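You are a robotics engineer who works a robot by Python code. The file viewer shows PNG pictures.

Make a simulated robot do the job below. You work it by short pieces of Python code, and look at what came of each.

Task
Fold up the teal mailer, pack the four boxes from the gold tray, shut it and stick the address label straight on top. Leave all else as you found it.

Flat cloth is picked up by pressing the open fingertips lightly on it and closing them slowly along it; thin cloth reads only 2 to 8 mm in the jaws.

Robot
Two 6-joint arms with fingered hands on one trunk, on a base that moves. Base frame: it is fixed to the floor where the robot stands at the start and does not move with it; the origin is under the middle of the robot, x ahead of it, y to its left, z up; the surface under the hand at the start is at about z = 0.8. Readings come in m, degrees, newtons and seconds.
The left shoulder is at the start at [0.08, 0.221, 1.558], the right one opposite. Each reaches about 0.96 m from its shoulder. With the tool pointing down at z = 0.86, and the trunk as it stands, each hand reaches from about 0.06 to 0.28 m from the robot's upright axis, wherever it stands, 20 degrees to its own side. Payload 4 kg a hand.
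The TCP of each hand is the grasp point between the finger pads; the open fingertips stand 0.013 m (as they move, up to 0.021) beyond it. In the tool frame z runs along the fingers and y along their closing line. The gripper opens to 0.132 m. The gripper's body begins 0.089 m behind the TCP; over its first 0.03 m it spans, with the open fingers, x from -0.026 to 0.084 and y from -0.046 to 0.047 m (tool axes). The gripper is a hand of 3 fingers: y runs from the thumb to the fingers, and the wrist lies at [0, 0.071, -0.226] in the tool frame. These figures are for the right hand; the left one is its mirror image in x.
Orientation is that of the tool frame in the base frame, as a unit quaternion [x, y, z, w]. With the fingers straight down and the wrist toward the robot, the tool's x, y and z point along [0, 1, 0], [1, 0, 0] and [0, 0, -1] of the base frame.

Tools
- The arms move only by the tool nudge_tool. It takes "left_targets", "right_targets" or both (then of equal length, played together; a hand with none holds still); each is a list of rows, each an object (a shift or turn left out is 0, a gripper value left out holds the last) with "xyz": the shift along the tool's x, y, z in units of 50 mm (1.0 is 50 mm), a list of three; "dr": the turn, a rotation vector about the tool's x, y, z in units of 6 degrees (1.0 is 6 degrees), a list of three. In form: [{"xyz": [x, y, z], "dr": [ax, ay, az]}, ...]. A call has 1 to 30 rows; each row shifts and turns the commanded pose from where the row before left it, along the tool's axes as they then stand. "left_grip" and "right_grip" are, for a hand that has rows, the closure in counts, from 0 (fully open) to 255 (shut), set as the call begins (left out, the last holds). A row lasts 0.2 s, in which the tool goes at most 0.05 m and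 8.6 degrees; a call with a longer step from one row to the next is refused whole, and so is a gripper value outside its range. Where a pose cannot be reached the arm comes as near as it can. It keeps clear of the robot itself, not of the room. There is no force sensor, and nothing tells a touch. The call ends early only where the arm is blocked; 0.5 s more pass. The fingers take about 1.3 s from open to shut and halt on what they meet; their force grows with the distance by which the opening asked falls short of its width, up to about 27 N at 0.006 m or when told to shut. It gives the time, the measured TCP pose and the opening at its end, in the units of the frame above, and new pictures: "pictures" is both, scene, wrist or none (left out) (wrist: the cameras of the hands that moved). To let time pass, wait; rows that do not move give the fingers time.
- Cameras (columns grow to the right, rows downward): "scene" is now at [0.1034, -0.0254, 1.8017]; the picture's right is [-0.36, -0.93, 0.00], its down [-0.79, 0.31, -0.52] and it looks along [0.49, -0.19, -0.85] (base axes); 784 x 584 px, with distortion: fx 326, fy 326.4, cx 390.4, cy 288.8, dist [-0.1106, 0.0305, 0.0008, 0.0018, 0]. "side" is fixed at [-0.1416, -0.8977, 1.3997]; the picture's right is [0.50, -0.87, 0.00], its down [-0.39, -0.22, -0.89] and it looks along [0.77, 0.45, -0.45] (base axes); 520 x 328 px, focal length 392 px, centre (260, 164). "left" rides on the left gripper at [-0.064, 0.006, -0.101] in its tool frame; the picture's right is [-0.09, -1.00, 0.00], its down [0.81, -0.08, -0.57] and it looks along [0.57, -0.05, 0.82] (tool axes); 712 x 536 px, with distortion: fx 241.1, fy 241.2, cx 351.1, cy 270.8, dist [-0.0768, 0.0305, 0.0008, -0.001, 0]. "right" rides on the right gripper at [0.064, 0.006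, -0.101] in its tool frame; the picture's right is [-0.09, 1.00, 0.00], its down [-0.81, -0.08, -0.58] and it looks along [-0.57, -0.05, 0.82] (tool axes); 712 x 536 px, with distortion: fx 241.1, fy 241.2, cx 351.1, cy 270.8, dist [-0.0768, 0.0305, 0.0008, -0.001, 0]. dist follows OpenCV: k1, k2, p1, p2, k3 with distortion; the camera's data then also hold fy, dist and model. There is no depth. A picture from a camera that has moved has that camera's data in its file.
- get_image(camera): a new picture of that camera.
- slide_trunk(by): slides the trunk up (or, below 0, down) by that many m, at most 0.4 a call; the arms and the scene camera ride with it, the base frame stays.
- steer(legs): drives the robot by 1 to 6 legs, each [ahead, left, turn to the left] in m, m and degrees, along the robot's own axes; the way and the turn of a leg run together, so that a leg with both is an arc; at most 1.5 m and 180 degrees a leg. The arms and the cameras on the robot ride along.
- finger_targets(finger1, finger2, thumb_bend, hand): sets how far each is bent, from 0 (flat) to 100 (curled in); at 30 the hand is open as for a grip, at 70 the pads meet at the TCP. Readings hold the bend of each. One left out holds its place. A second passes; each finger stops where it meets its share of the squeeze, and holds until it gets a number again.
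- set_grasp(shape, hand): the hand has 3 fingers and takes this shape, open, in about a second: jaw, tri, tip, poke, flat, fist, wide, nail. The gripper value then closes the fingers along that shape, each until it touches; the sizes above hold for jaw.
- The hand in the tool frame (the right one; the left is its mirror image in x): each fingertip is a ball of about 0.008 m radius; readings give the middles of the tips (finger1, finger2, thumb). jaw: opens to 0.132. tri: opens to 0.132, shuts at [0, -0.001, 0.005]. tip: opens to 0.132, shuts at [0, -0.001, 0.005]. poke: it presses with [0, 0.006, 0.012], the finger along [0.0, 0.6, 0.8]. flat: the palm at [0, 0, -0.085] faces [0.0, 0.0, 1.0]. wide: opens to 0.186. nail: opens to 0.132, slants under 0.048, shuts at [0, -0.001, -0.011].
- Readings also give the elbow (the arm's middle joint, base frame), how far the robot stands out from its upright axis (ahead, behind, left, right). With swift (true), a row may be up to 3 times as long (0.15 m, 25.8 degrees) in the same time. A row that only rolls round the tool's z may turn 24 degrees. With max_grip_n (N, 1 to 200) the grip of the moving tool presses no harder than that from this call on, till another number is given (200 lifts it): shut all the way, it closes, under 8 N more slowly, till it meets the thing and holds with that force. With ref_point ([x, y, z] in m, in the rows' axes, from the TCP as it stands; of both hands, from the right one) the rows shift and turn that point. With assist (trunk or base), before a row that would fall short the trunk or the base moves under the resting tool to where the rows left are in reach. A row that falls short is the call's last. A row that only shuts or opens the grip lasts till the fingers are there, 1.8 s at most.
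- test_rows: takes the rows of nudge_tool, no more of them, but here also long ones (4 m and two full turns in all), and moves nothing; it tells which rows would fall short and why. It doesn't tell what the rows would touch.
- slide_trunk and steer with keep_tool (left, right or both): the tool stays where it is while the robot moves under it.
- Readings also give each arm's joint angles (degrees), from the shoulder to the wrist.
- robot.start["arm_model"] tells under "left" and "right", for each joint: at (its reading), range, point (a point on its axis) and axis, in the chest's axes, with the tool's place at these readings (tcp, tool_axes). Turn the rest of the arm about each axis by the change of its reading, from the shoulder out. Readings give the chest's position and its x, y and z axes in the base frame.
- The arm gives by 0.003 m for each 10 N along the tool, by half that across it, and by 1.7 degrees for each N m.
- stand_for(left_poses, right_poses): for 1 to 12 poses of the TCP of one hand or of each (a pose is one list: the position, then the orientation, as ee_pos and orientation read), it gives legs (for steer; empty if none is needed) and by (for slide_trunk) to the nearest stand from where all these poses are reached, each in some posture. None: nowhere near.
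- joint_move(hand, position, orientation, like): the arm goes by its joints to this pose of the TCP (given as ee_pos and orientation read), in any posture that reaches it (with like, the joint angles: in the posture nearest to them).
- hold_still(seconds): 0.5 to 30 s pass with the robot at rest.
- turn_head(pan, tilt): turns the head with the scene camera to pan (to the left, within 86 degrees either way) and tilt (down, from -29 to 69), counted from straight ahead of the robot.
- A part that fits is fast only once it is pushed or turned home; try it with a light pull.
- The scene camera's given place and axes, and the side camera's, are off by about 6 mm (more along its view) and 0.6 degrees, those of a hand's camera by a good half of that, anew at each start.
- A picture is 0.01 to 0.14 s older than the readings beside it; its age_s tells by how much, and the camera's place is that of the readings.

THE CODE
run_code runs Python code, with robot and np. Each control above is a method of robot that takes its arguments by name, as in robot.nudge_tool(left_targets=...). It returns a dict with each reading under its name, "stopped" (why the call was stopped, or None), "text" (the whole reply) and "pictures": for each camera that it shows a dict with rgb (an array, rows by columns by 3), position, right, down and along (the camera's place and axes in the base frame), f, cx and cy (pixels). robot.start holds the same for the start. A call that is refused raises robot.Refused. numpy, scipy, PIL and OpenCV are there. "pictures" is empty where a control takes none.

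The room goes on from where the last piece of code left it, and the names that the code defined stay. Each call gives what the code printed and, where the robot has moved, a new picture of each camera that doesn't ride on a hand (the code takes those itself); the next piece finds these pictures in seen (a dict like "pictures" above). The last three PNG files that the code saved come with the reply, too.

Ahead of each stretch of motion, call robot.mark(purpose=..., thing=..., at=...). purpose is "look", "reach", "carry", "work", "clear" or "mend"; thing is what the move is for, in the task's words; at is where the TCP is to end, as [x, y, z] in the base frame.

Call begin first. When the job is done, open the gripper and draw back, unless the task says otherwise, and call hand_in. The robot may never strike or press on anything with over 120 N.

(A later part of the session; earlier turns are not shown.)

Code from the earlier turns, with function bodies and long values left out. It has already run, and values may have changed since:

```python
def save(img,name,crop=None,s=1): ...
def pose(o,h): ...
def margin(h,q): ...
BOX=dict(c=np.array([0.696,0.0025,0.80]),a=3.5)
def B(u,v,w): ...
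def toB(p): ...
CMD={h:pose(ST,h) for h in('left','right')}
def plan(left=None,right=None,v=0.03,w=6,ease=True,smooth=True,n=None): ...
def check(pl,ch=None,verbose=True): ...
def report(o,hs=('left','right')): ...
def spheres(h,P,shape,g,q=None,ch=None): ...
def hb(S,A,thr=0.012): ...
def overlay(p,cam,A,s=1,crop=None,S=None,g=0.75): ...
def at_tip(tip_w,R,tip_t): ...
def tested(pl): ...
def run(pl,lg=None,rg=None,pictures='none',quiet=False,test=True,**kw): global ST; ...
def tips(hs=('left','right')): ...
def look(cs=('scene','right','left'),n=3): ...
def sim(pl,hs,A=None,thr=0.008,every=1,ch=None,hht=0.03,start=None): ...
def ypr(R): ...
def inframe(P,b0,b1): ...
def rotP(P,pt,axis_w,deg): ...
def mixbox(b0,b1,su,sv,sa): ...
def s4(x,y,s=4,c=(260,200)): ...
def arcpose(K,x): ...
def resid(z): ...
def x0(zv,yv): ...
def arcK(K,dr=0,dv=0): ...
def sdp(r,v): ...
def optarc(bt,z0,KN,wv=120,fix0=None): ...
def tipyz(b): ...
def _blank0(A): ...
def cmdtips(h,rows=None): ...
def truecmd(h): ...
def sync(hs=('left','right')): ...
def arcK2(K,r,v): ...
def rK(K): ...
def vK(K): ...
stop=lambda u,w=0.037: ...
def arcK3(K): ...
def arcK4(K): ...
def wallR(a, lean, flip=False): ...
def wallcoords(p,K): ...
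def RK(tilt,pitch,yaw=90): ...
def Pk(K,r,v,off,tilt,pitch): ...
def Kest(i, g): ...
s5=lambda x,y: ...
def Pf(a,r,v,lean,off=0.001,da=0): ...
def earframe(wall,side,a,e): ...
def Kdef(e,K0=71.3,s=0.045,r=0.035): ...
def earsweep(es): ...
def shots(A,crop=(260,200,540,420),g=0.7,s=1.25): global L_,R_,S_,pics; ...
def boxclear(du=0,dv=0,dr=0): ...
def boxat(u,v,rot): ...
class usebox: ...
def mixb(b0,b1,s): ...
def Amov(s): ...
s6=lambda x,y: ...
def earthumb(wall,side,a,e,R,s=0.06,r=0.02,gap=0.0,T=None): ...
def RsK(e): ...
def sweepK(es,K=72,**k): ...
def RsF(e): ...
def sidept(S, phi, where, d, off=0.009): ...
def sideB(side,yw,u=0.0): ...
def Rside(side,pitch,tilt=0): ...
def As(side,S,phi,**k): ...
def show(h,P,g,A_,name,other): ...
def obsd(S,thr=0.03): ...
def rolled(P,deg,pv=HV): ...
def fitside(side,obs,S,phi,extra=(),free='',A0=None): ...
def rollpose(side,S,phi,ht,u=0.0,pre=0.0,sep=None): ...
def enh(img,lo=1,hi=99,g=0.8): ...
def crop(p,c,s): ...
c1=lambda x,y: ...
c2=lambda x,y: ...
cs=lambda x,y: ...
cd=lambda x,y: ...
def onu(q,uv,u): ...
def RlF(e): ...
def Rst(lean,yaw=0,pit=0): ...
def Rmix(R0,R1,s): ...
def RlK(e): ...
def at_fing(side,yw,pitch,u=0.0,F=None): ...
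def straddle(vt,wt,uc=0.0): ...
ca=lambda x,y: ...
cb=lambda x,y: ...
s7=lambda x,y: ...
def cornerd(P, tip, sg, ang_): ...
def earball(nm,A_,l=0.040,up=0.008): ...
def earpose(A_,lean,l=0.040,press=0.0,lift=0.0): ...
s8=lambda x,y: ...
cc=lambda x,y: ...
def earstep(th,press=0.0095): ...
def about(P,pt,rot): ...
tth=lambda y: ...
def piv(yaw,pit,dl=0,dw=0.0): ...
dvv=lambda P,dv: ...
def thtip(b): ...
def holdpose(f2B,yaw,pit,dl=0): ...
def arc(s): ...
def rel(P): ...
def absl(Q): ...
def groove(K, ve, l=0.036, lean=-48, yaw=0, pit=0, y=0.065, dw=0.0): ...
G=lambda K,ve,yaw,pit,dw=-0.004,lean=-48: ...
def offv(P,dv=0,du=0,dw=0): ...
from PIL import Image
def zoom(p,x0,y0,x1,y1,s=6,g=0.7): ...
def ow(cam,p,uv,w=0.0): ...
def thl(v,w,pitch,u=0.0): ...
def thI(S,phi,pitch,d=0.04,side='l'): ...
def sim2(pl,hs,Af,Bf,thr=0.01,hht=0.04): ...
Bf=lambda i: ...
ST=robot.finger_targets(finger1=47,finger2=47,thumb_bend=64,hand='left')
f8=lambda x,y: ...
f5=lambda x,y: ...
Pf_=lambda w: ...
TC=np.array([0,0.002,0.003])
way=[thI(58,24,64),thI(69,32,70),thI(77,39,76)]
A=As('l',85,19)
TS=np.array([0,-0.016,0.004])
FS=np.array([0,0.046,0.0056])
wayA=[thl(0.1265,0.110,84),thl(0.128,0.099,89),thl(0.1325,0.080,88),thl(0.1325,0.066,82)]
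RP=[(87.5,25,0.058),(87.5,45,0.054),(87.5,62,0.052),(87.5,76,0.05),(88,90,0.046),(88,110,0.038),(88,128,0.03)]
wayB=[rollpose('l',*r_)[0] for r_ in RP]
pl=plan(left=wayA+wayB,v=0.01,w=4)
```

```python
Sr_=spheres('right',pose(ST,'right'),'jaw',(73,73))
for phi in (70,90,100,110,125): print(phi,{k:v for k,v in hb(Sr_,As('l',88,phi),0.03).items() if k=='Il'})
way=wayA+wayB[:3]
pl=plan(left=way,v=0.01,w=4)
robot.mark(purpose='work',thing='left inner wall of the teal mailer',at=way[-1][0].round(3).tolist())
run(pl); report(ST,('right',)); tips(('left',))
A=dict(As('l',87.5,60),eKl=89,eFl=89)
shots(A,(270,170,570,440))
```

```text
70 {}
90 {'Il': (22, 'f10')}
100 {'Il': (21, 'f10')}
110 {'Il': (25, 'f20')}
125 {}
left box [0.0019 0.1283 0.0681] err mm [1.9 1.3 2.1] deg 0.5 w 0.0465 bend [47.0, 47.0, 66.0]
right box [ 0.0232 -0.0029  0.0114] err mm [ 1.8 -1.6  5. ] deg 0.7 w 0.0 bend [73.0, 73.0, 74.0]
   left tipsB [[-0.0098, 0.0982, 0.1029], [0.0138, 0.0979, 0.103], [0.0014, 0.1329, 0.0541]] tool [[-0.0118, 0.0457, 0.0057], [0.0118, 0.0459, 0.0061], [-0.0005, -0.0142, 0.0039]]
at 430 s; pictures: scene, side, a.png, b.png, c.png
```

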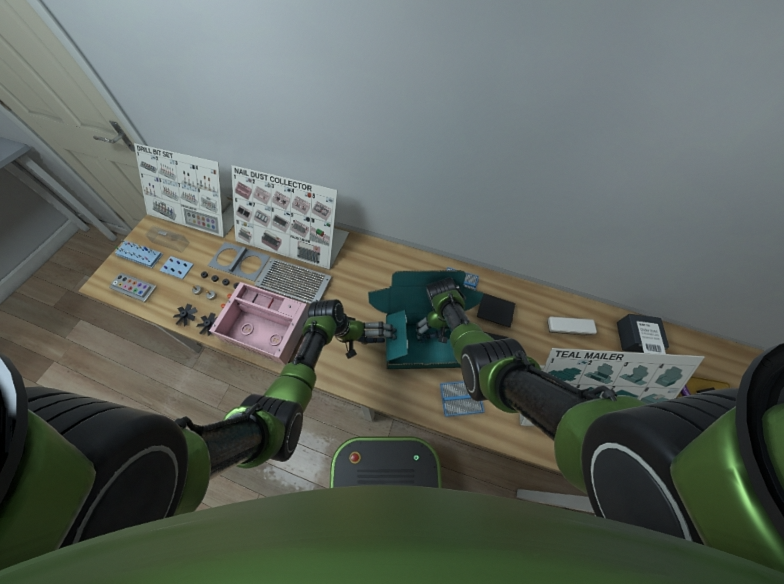

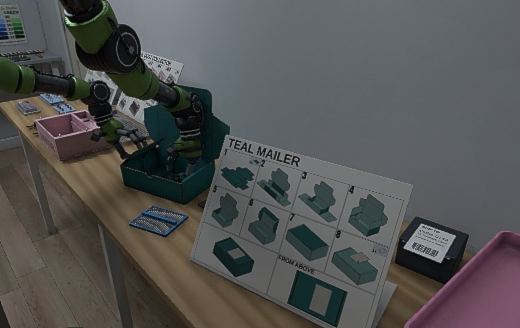

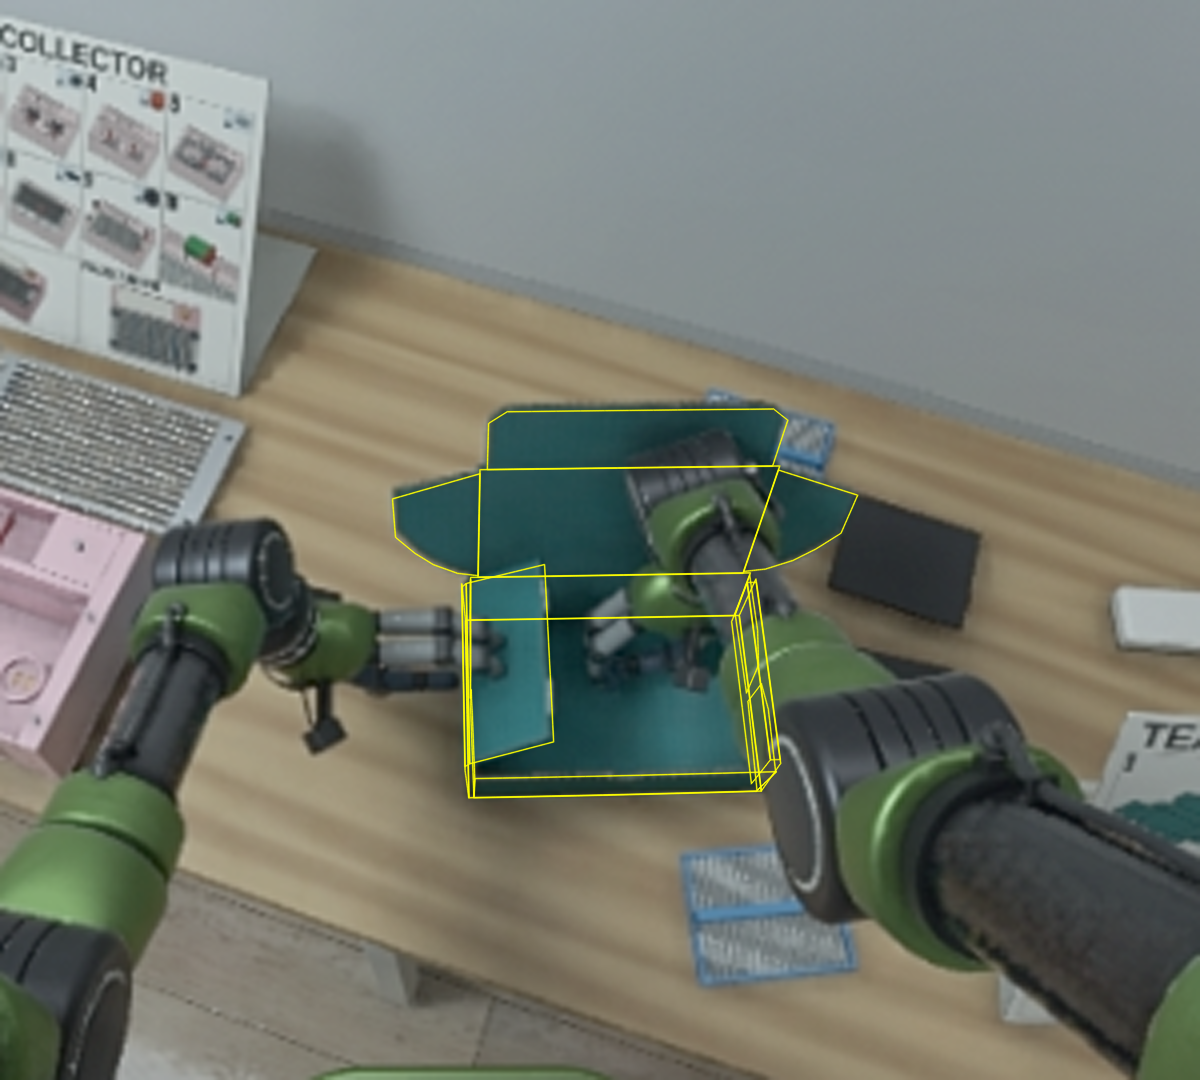

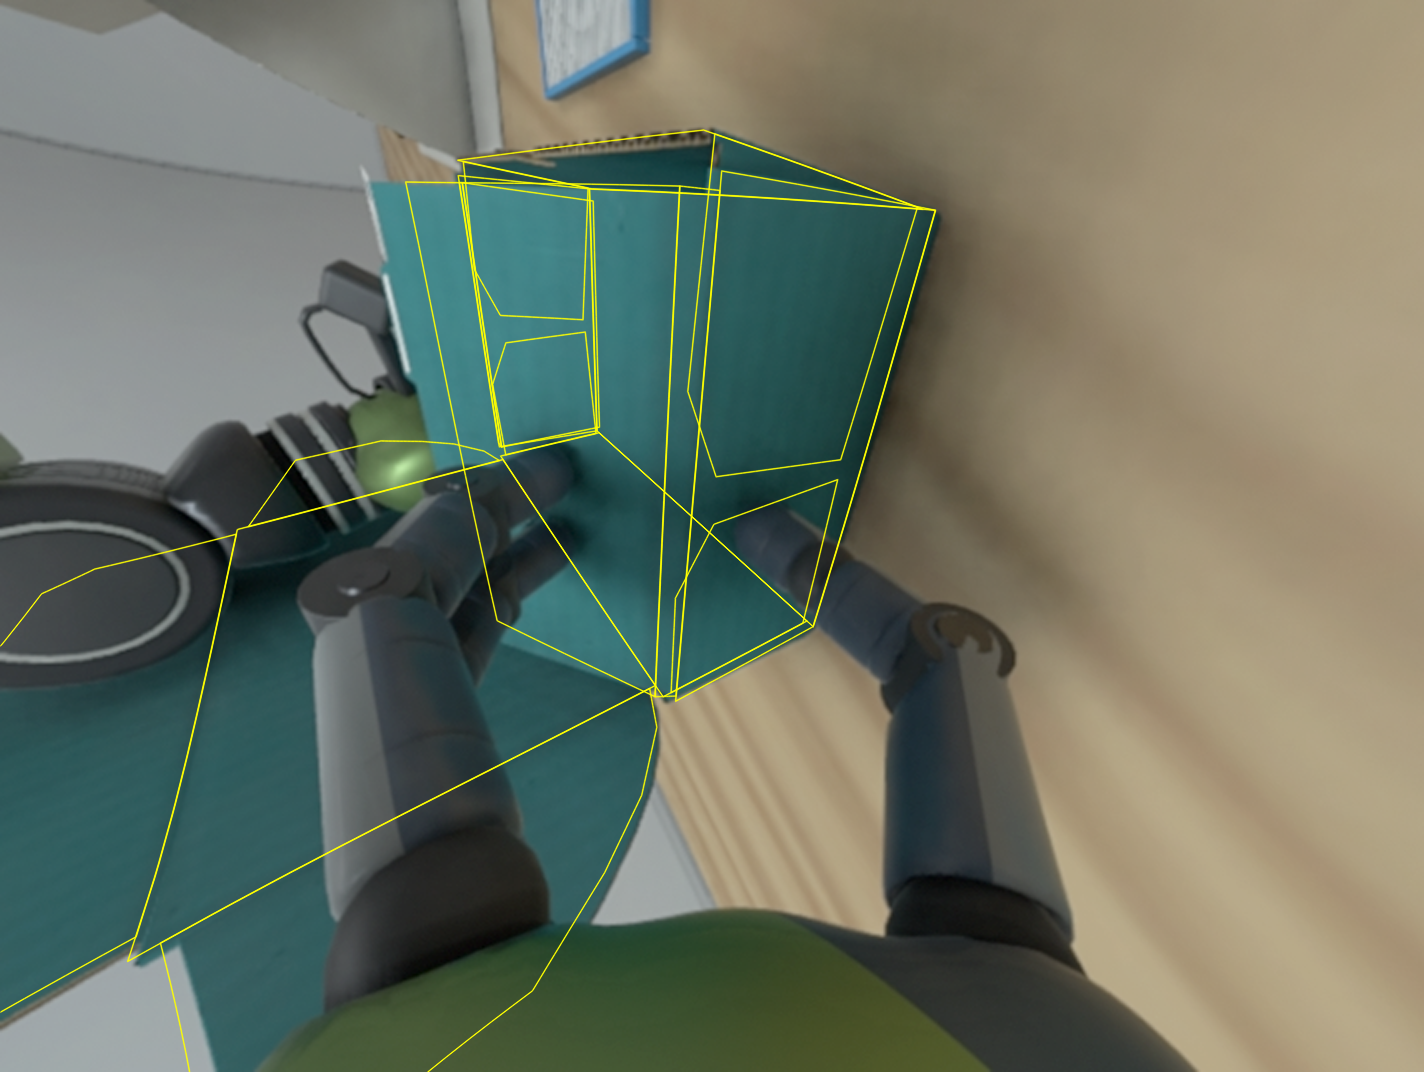

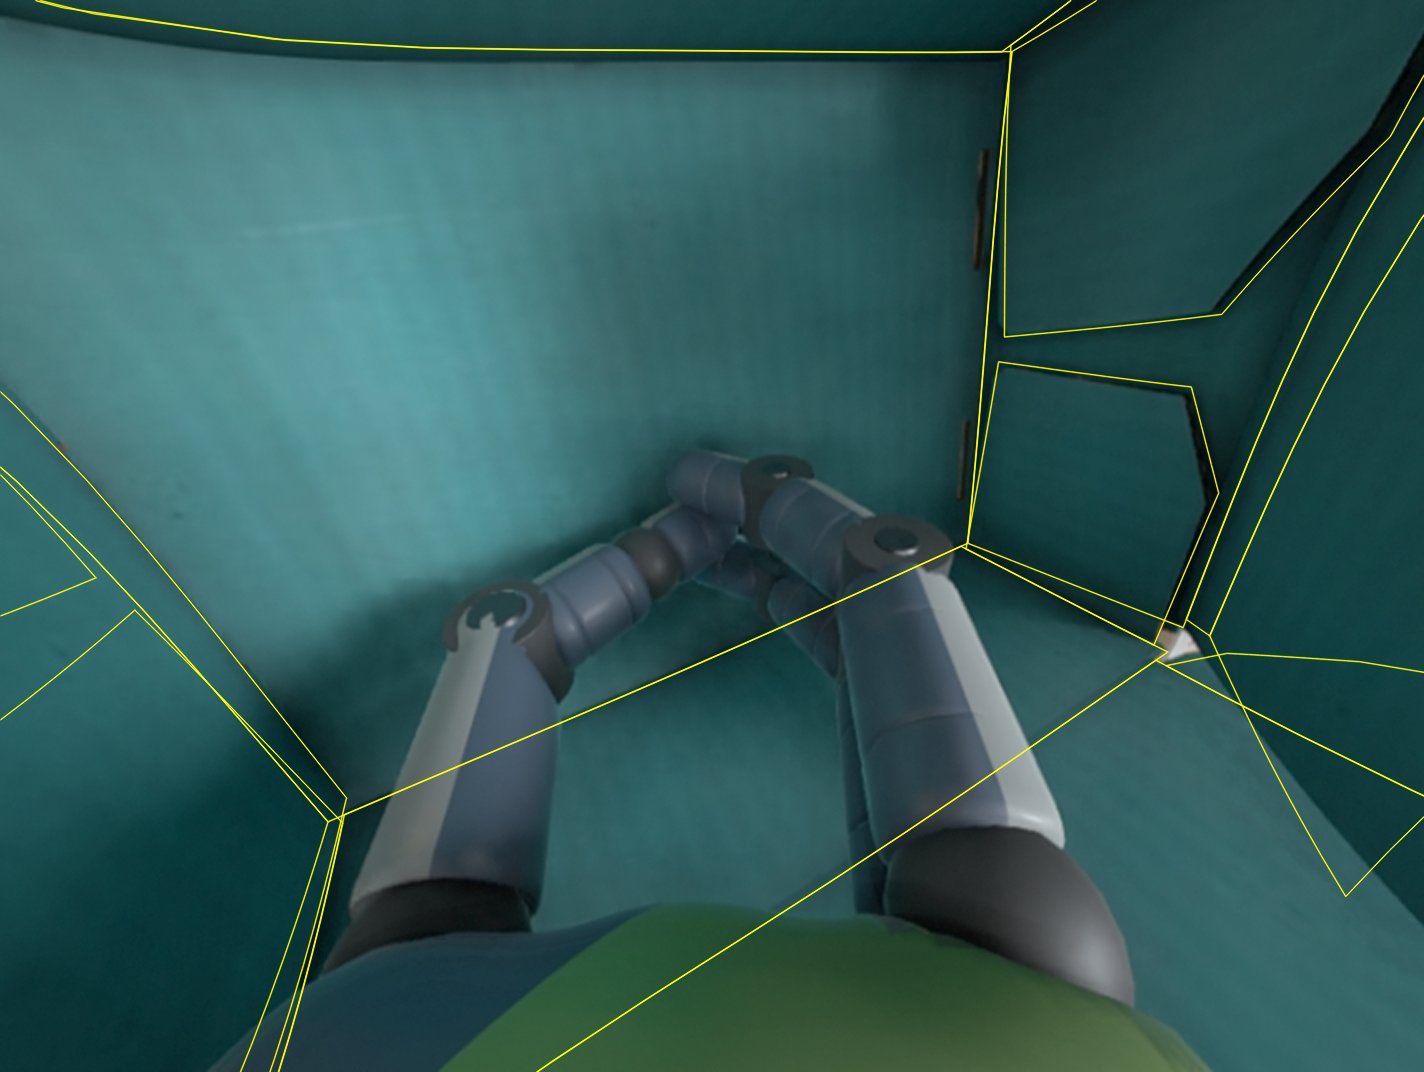

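```python
way=[offv(P,dw=-0.001) for P in wayB[3:]]+[thl(0.1313,0.024,22)]
pl=plan(left=way,v=0.008,w=4)
sim(pl,{'left':('jaw',0,(47,66)),'right':('jaw',255,255)},None,thr=0.003,every=2,hht=0.04)
robot.mark(purpose='work',thing='left inner wall of the teal mailer',at=way[-1][0].round(3).tolist())
run(pl); report(ST,('right',)); tips(('left',))
A=As('l',87.5,138)
shots(A,(270,170,570,440))
```

```text
left rows 10 min margin 37 max err 0.0000 max joint step 4 end q [-28.  16.   0.  52. -16. -78. -57.]
9  HH(0.0385, f21, f10)
left box [0.0013 0.1176 0.0363] err mm [ 1.3 -0.4  2.6] deg 0.3 w 0.0508 bend [44.0, 45.0, 66.0]
right box [ 0.0232 -0.0031  0.0113] err mm [ 1.8 -1.8  4.9] deg 0.9 w 0.0 bend [73.0, 73.0, 74.0]
   left tipsB [[-0.0098, 0.0685, 0.0527], [0.0132, 0.0702, 0.052], [0.0007, 0.1293, 0.0273]] tool [[-0.0112, 0.0516, 0.0032], [0.0118, 0.0499, 0.0033], [-0.0005, -0.0142, 0.0039]]
at 433 s; pictures: scene, side, a.png, b.png, c.png
```

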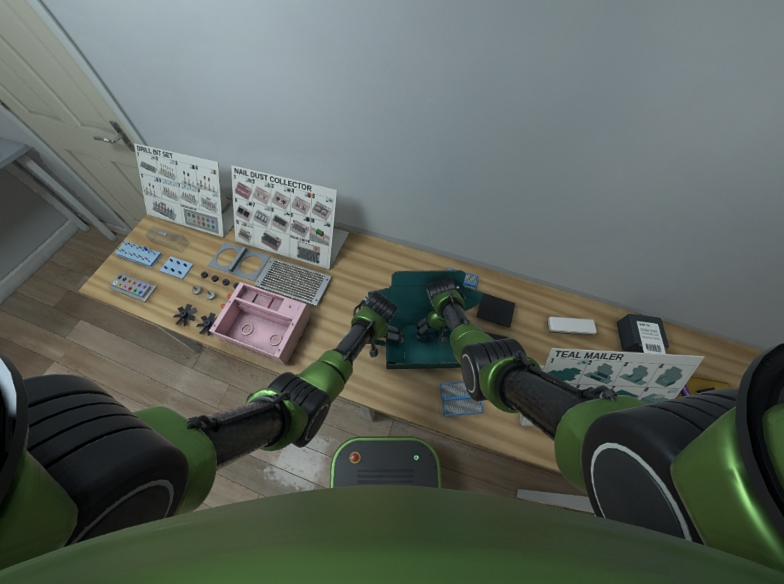

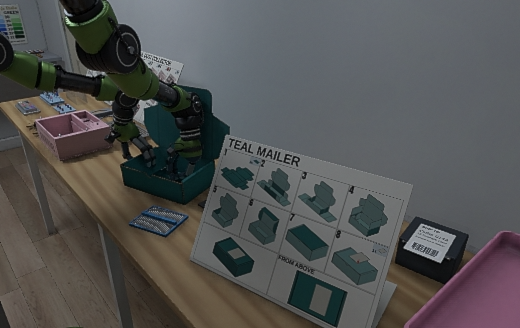

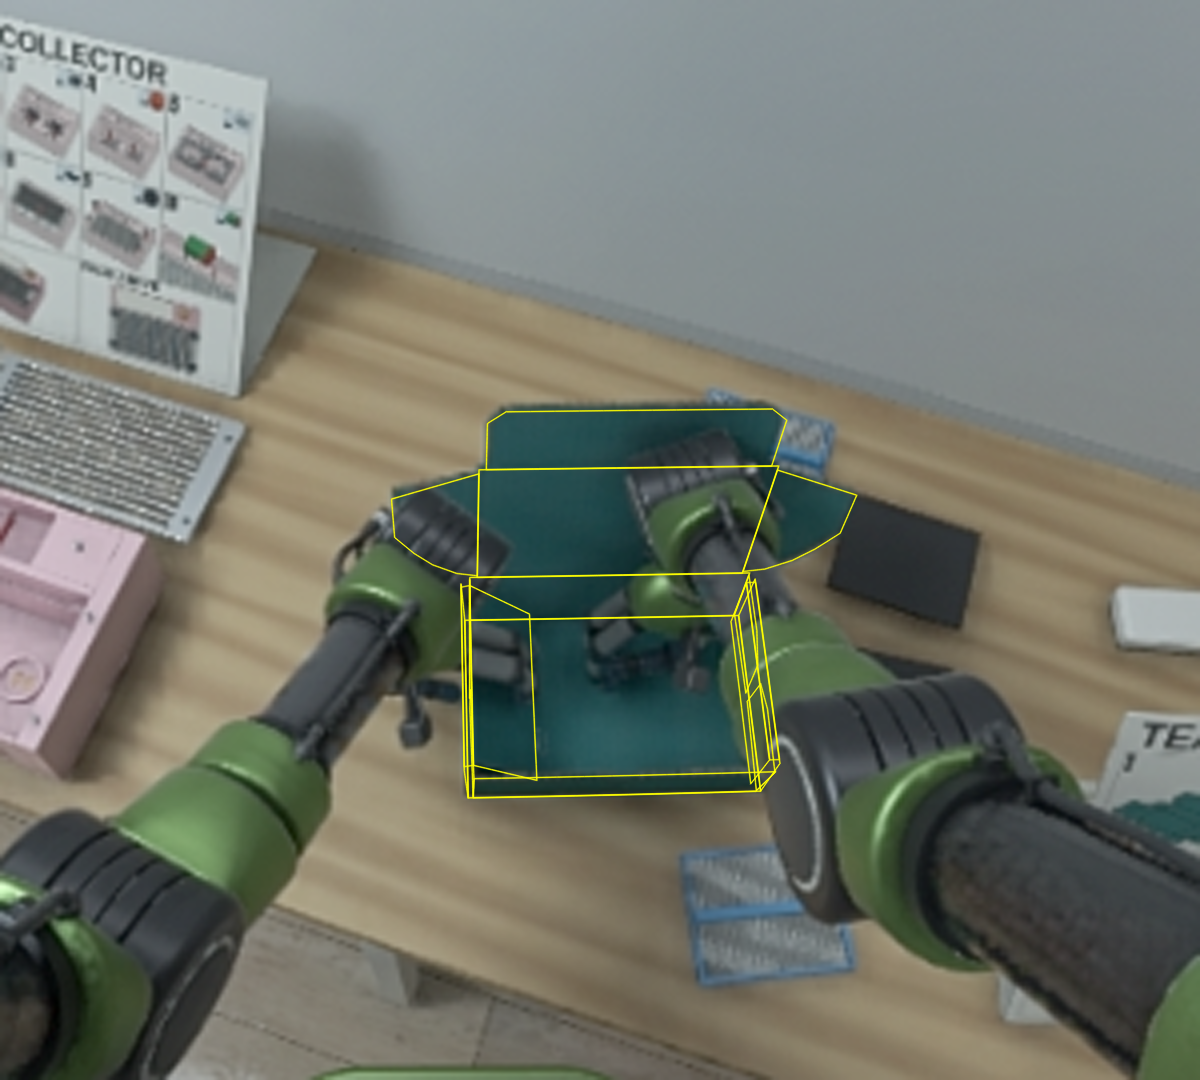

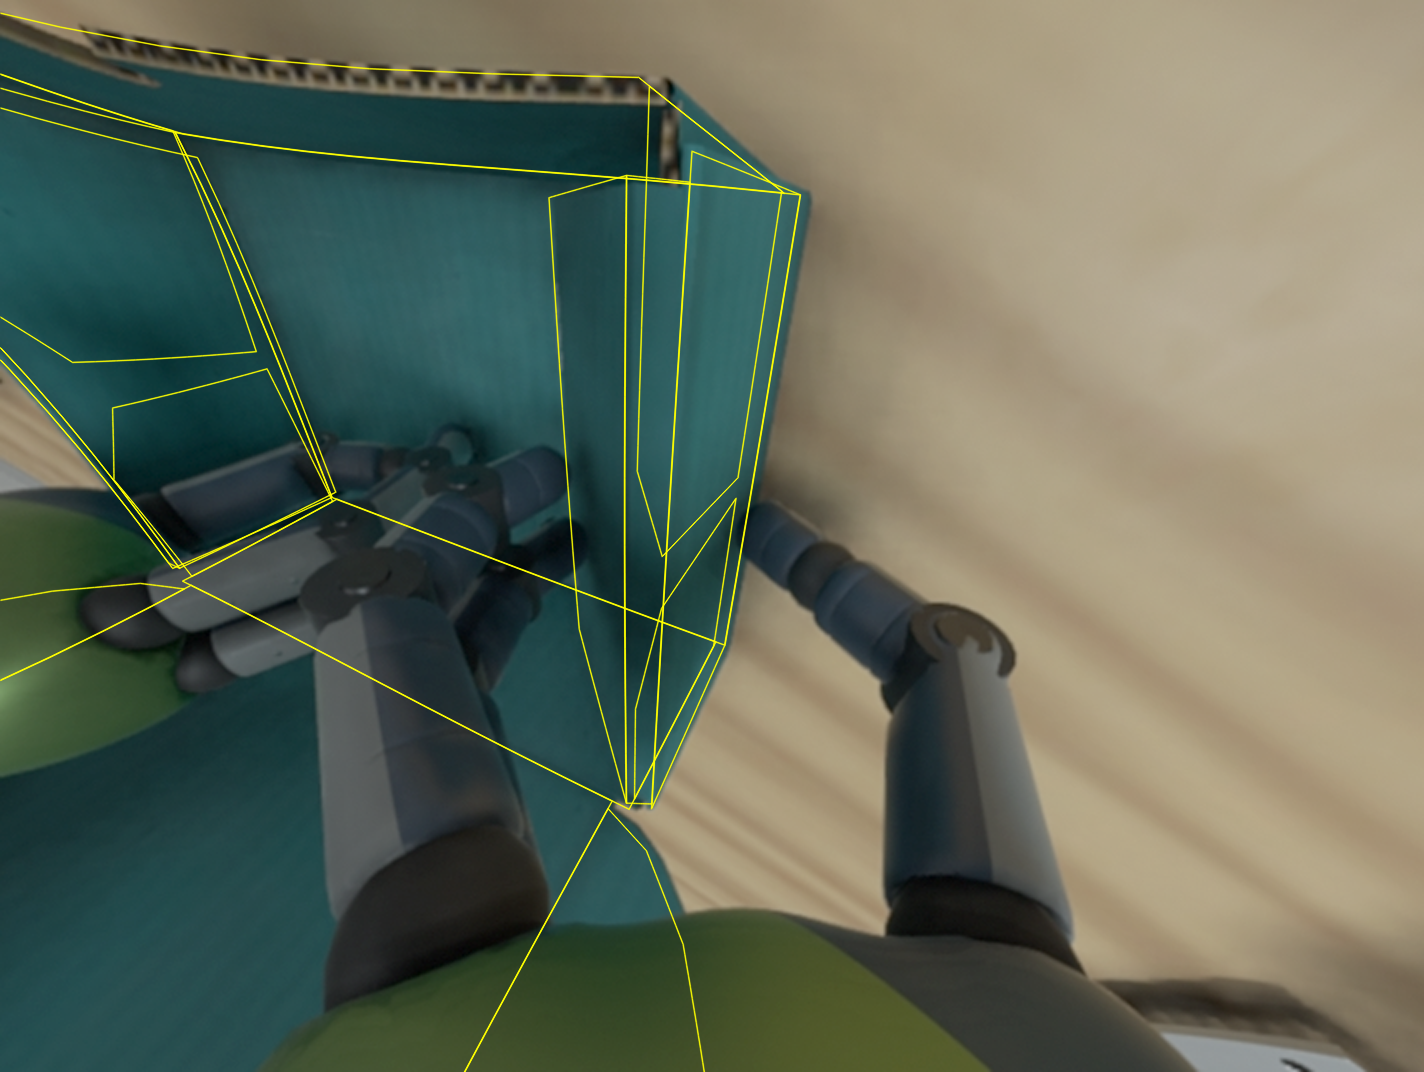

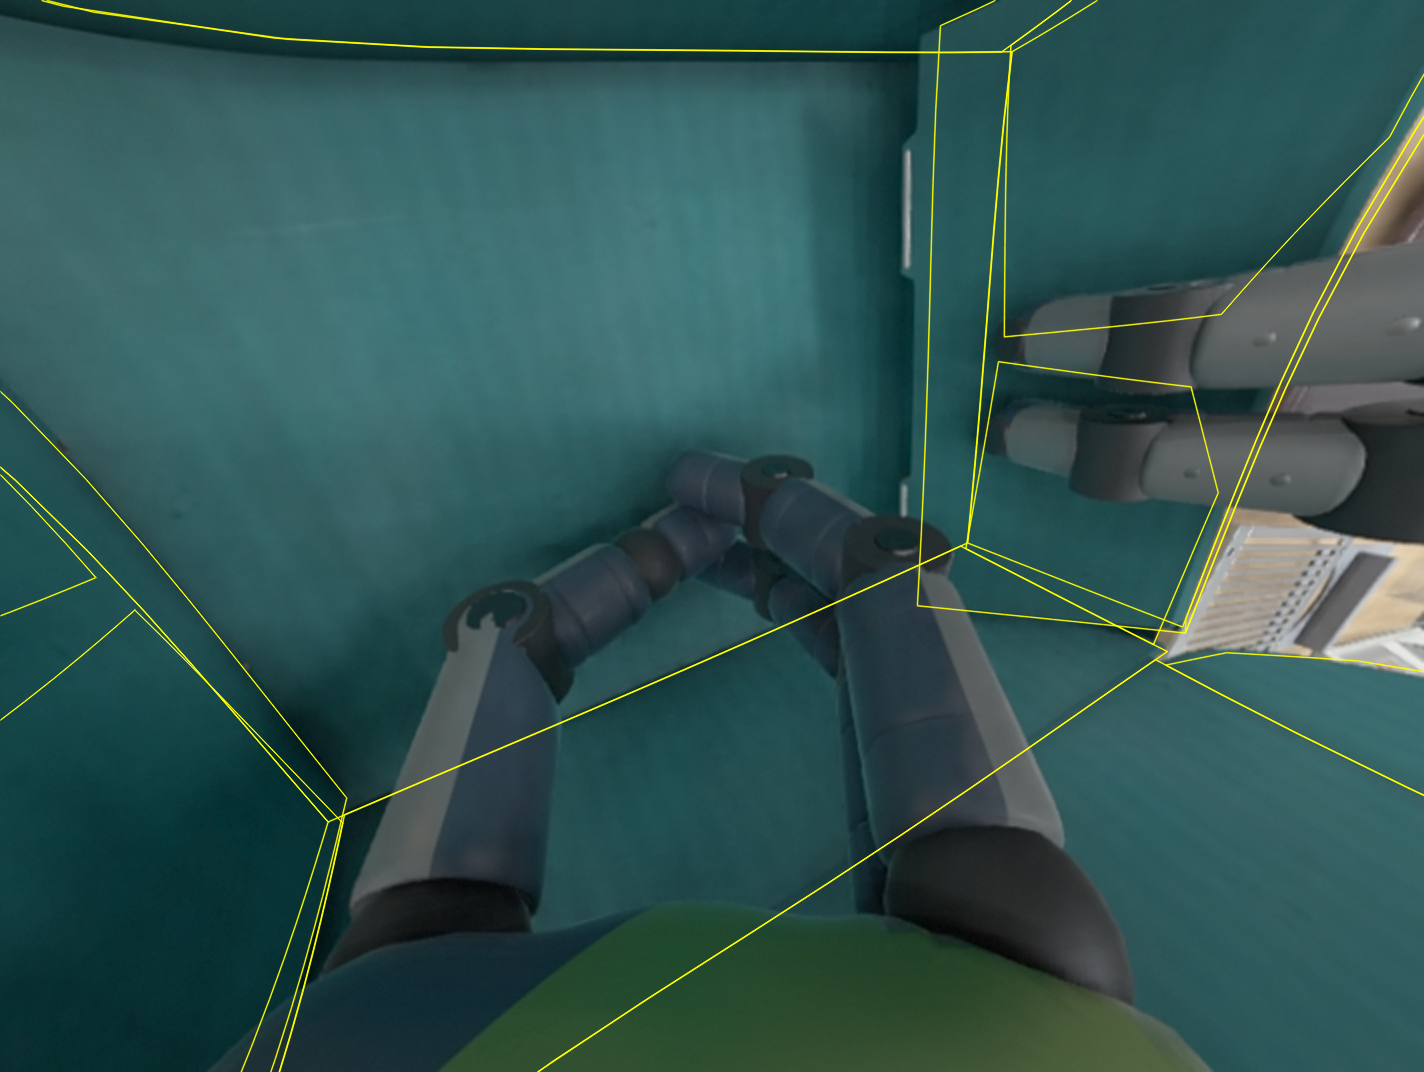

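```python
robot.mark(purpose='work',thing='left inner wall of the teal mailer',at=thl(0.1305,0.015,0)[0].round(3).tolist())
ST=robot.finger_targets(finger1=57,finger2=57,hand='left'); report(ST,('left',)); tips(('left',))
Rp=Rside('r',12)
rt=lambda v,w,u=0.0:at_tip(B(u,v,w),Rp,TC)
Wr=[at_tip(B(0.018,-0.005,0.035),Rside('r',24,-7),TC),at_tip(B(0.008,-0.04,0.088),Rside('r',20,-2),TC),rt(-0.09,0.10),rt(-0.1135,0.092)]
plr=plan(right=Wr,v=0.025,w=5)['right']+[rt(-0.1135,w) for w in(0.085,0.081,0.0775)]
n=len(plr)
pll=[CMD['left']]*3+plan(left=[thl(0.1305,0.019,10),thl(0.1305,0.014,0)],n=n-3)['left']
pl={'left':pll,'right':plr}
sim(pl,{'left':('jaw',0,(57,66)),'right':('jaw',0,(73,73))},As('l',88,160),thr=0.005,every=1,hht=0.04)
tested(pl)
```

```text
left box [0.0007 0.1181 0.0344] err mm [0.7 0.1 0.7] deg 0.3 w 0.0395 bend [51.0, 59.0, 66.0]
   left tipsB [[-0.0109, 0.0792, 0.0439], [0.0128, 0.0929, 0.0413], [0.0001, 0.1298, 0.0254]] tool [[-0.0117, 0.0396, 0.0057], [0.012, 0.026, 0.0031], [-0.0005, -0.0142, 0.0039]]
left rows 11 min margin 10 max err 0.0085 max joint step 15 end q [-37.  31.   0.  24. -30. -83. -41.]
right rows 11 min margin 28 max err 0.0001 max joint step 12 end q [ -1.   4.   0.  76. -28. -82. -86.]
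0  L{Sl: (5, th2), Il: (1, f12)} R{L: (-6, wrist), T: (-15, wrist)}
1  L{Sl: (5, th2), Il: (1, f12)} R{T: (-3, wrist)}
2  L{Sl: (5, th2), Il: (1, f12)}
3  L{Sl: (4, th2), Il: (1, f22)}
4  L{Sl: (4, th2), Il: (1, f12)}
5  L{Sl: (4, th2), Il: (0, f12)}
6  L{Sl: (4, th2), Il: (-1, f22)}
7  L{Sl: (4, th2), Il: (-2, f12)}
8  L{Sl: (4, th2), Il: (-3, f22)} R{Sr: (5, th2), Pr: (5, th2)}
9  L{Sl: (4, th2), Il: (-4, f22)} R{Sr: (1, th2), Pr: (1, th2), Ir: (1, f12)}
10  HH(0.0388, wrist, wrist) L{Sl: (4, th2), Il: (-5, f22)} R{Sr: (-3, th2), Pr: (-3, th2), Ir: (-2, f12)}
at 435 s; pictures: scene, side
```

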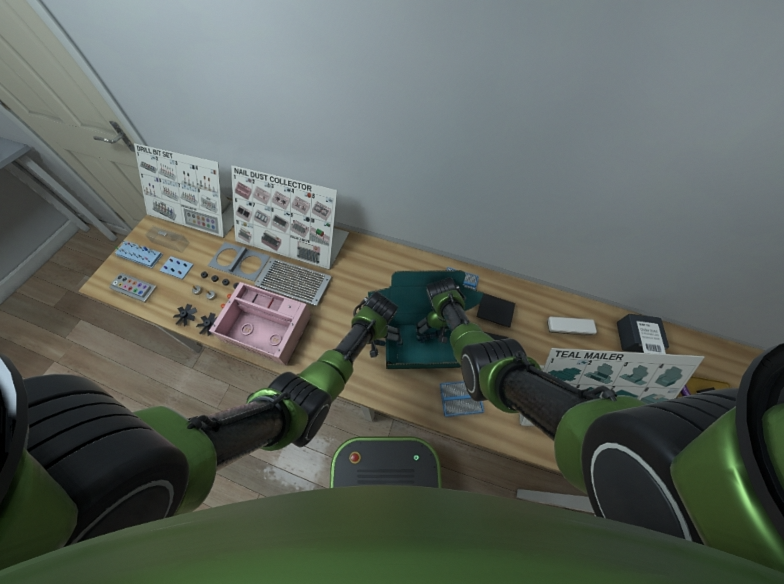

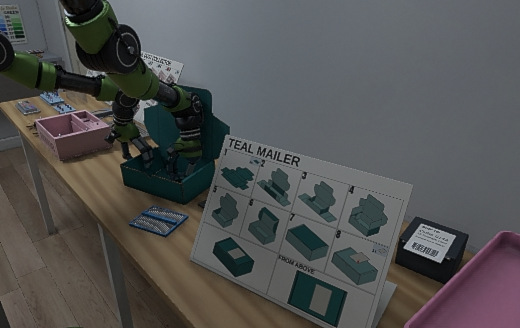

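```python
tl=lambda v,w,pitch,tilt:at_tip(B(0,v,w),Rside('l',pitch,tilt),TS)
print(ypr(Rside('l',2,6)))
pll=[CMD['left']]*3+plan(left=[tl(0.1305,0.019,11,3),tl(0.1305,0.0135,2,6)],n=n-3)['left']
pl={'left':pll,'right':plr}
Q=check(pl)
if min(margin('left',q) for q in Q['left'])>15:
    robot.mark(purpose='work',thing='tabs of the teal mailer',at=pll[-1][0].round(3).tolist())
    run(pl); tips()
    A=dict(As('l',88,162),K=89,L=4)
    shots(A,(270,170,570,440))
```

```text
('z', [0.1, -0.03, -0.99], 'y', [-0.0, -1.0, 0.03])
left rows 11 min margin 28 max err 0.0001 max joint step 4 end q [-38.  27.   0.  30. -32. -81. -37.]
right rows 11 min margin 28 max err 0.0001 max joint step 12 end q [ -1.   4.   0.  76. -28. -82. -86.]
left box [0.0005 0.1147 0.0188] err mm [1.  0.  0.7] deg 0.3 w 0.0341 bend [56.0, 60.0, 65.0]
right box [-0.0004 -0.115   0.0848] err mm [-0.4  1.   4.7] deg 0.4 w 0.0 bend [73.0, 73.0, 74.0]
   left tipsB [[-0.0114, 0.0839, 0.0135], [0.0124, 0.0897, 0.0178], [0.0012, 0.1307, 0.0139]] tool [[-0.0123, 0.0306, 0.0052], [0.0118, 0.0249, 0.0031], [0.0002, -0.0162, 0.0043]]
   right tipsB [[-0.0118, -0.1132, 0.0823], [0.0116, -0.112, 0.0823], [0.0003, -0.1136, 0.0851]] tool [[0.0114, 0.0012, 0.0028], [-0.012, 0.0025, 0.0031], [-0.0007, 0.0015, 0.0]]
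at 438 s; pictures: scene, side, a.png, b.png, c.png
```

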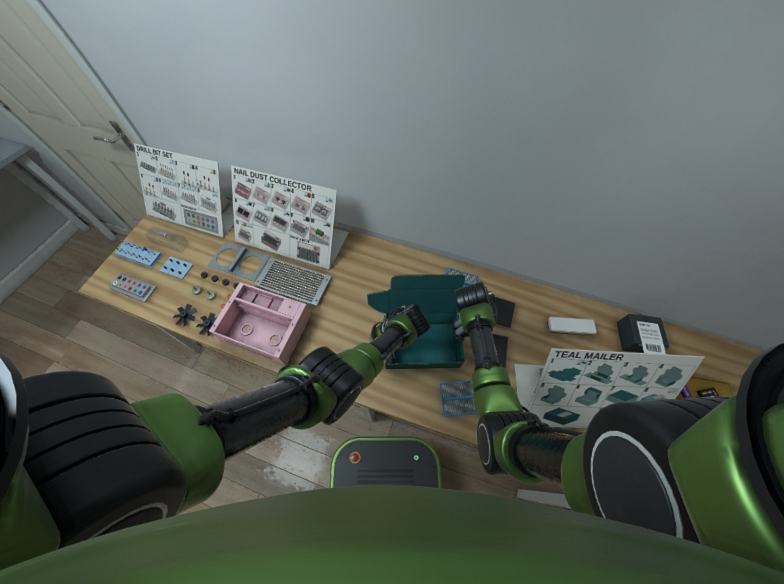

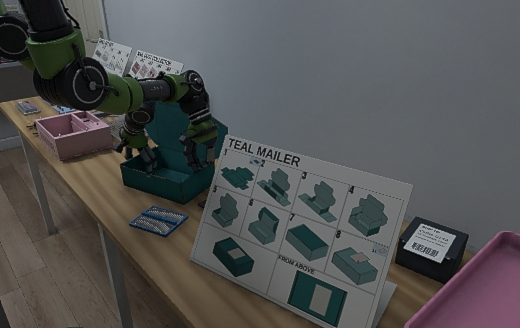

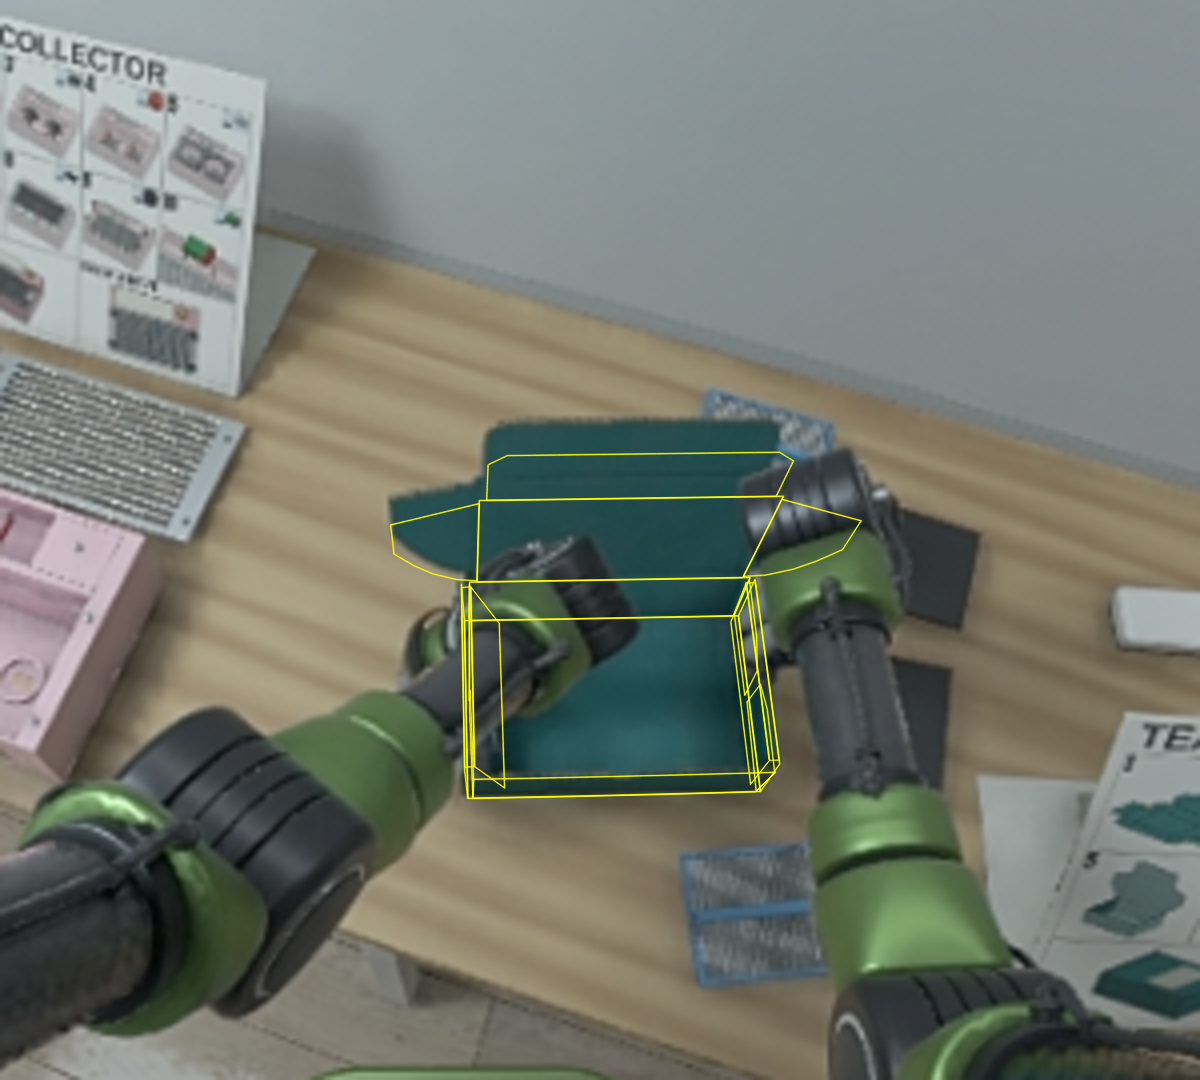

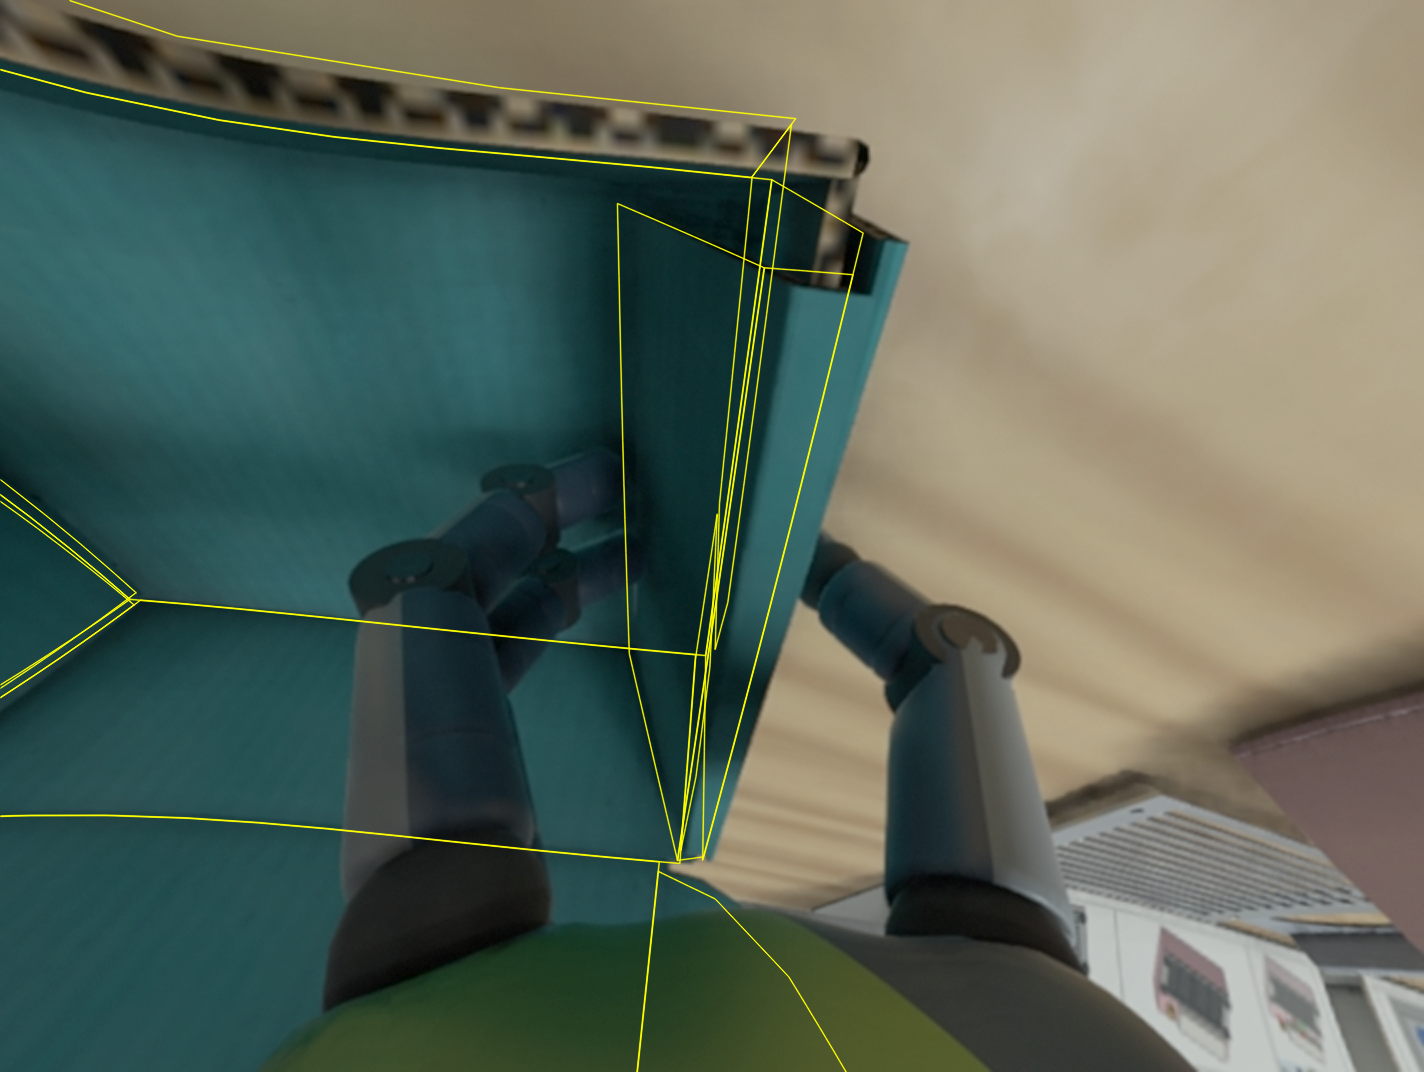

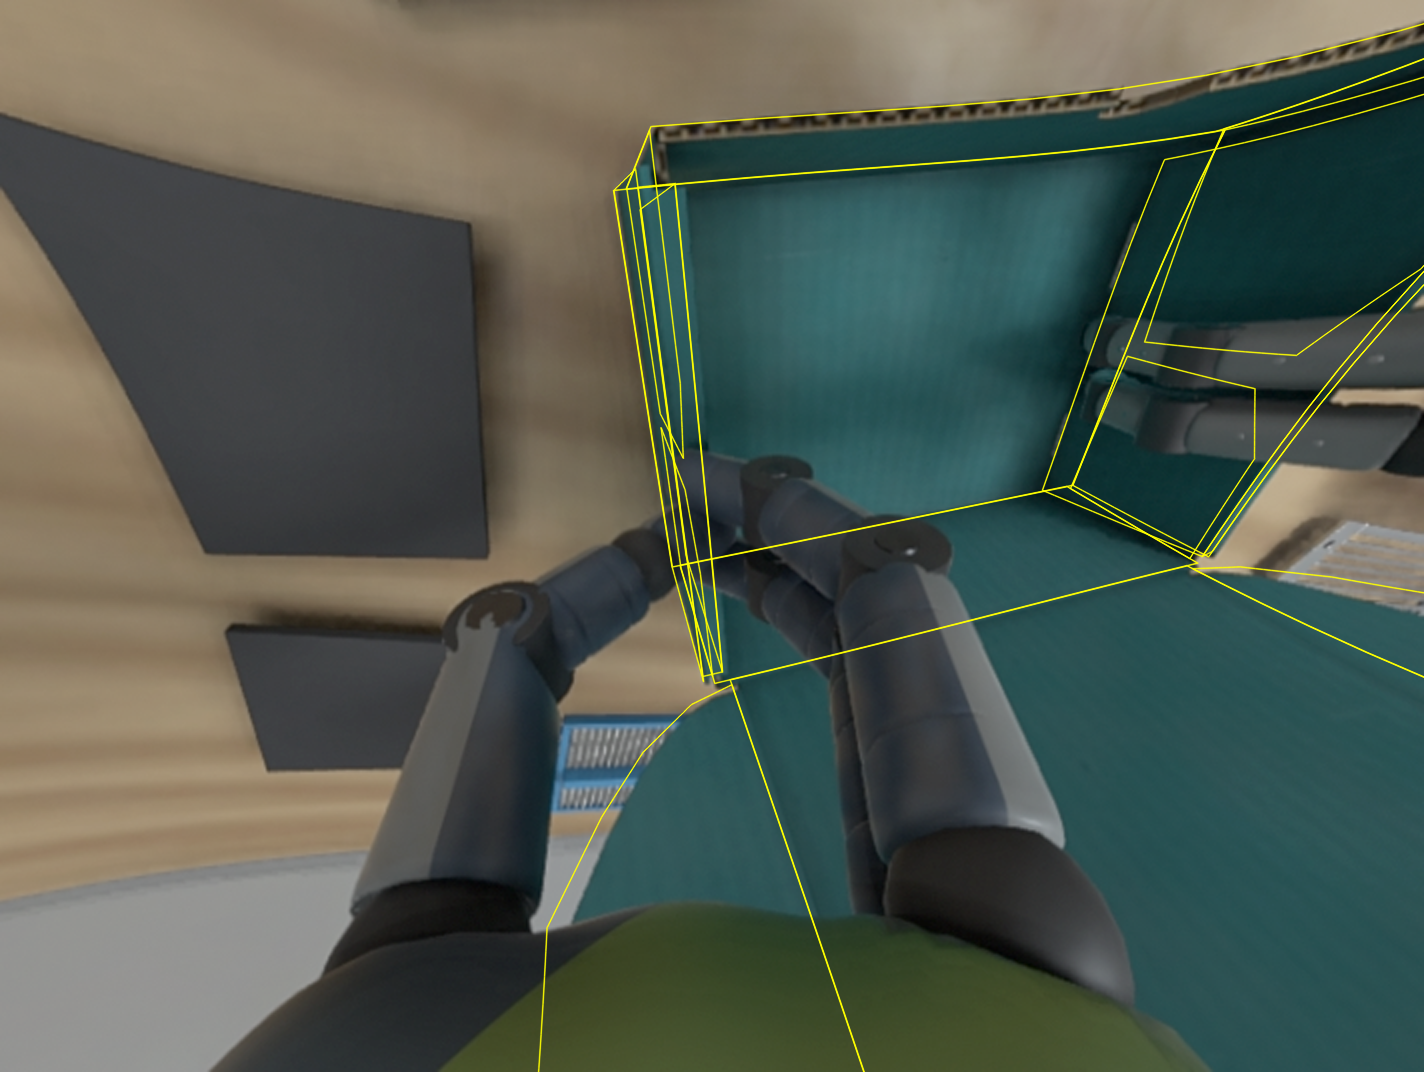

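```python
ST=robot.finger_targets(finger1=77,finger2=77,thumb_bend=73,hand='left'); report(ST); tips()
A=dict(As('l',89.5,179),K=87,L=1)
pics=look(('left','right')); L_,R_=pics['left'],pics['right']
save(overlay(L_,'left',A,2,g=0.55),'a.png'); Image.fromarray(zoom(R_,490,60,660,260,7,0.5)).save('b.png'); Image.fromarray(zoom(L_,290,60,460,330,5,0.45)).save('c.png')
```

```text
left box [1.000e-04 1.164e-01 1.940e-02] err mm [0.6 1.8 1.3] deg 0.2 w 0.0186 bend [64.0, 63.0, 70.0]
right box [-1.000e-04 -1.149e-01  8.470e-02] err mm [-0.1  1.1  4.6] deg 0.3 w 0.0 bend [73.0, 73.0, 74.0]
   left tipsB [[-0.0114, 0.098, 0.0152], [0.0122, 0.0967, 0.0165], [0.0007, 0.1282, 0.0128]] tool [[-0.0119, 0.0183, 0.0036], [0.0117, 0.0196, 0.0047], [-0.0001, -0.012, 0.0062]]
   right tipsB [[-0.0115, -0.1131, 0.0822], [0.0113, -0.1135, 0.0826], [0.0006, -0.1135, 0.085]] tool [[0.0114, 0.0012, 0.0028], [-0.0114, 0.001, 0.0023], [-0.0007, 0.0015, 0.0]]
at 440 s; pictures: scene, side, a.png, b.png, c.png
```

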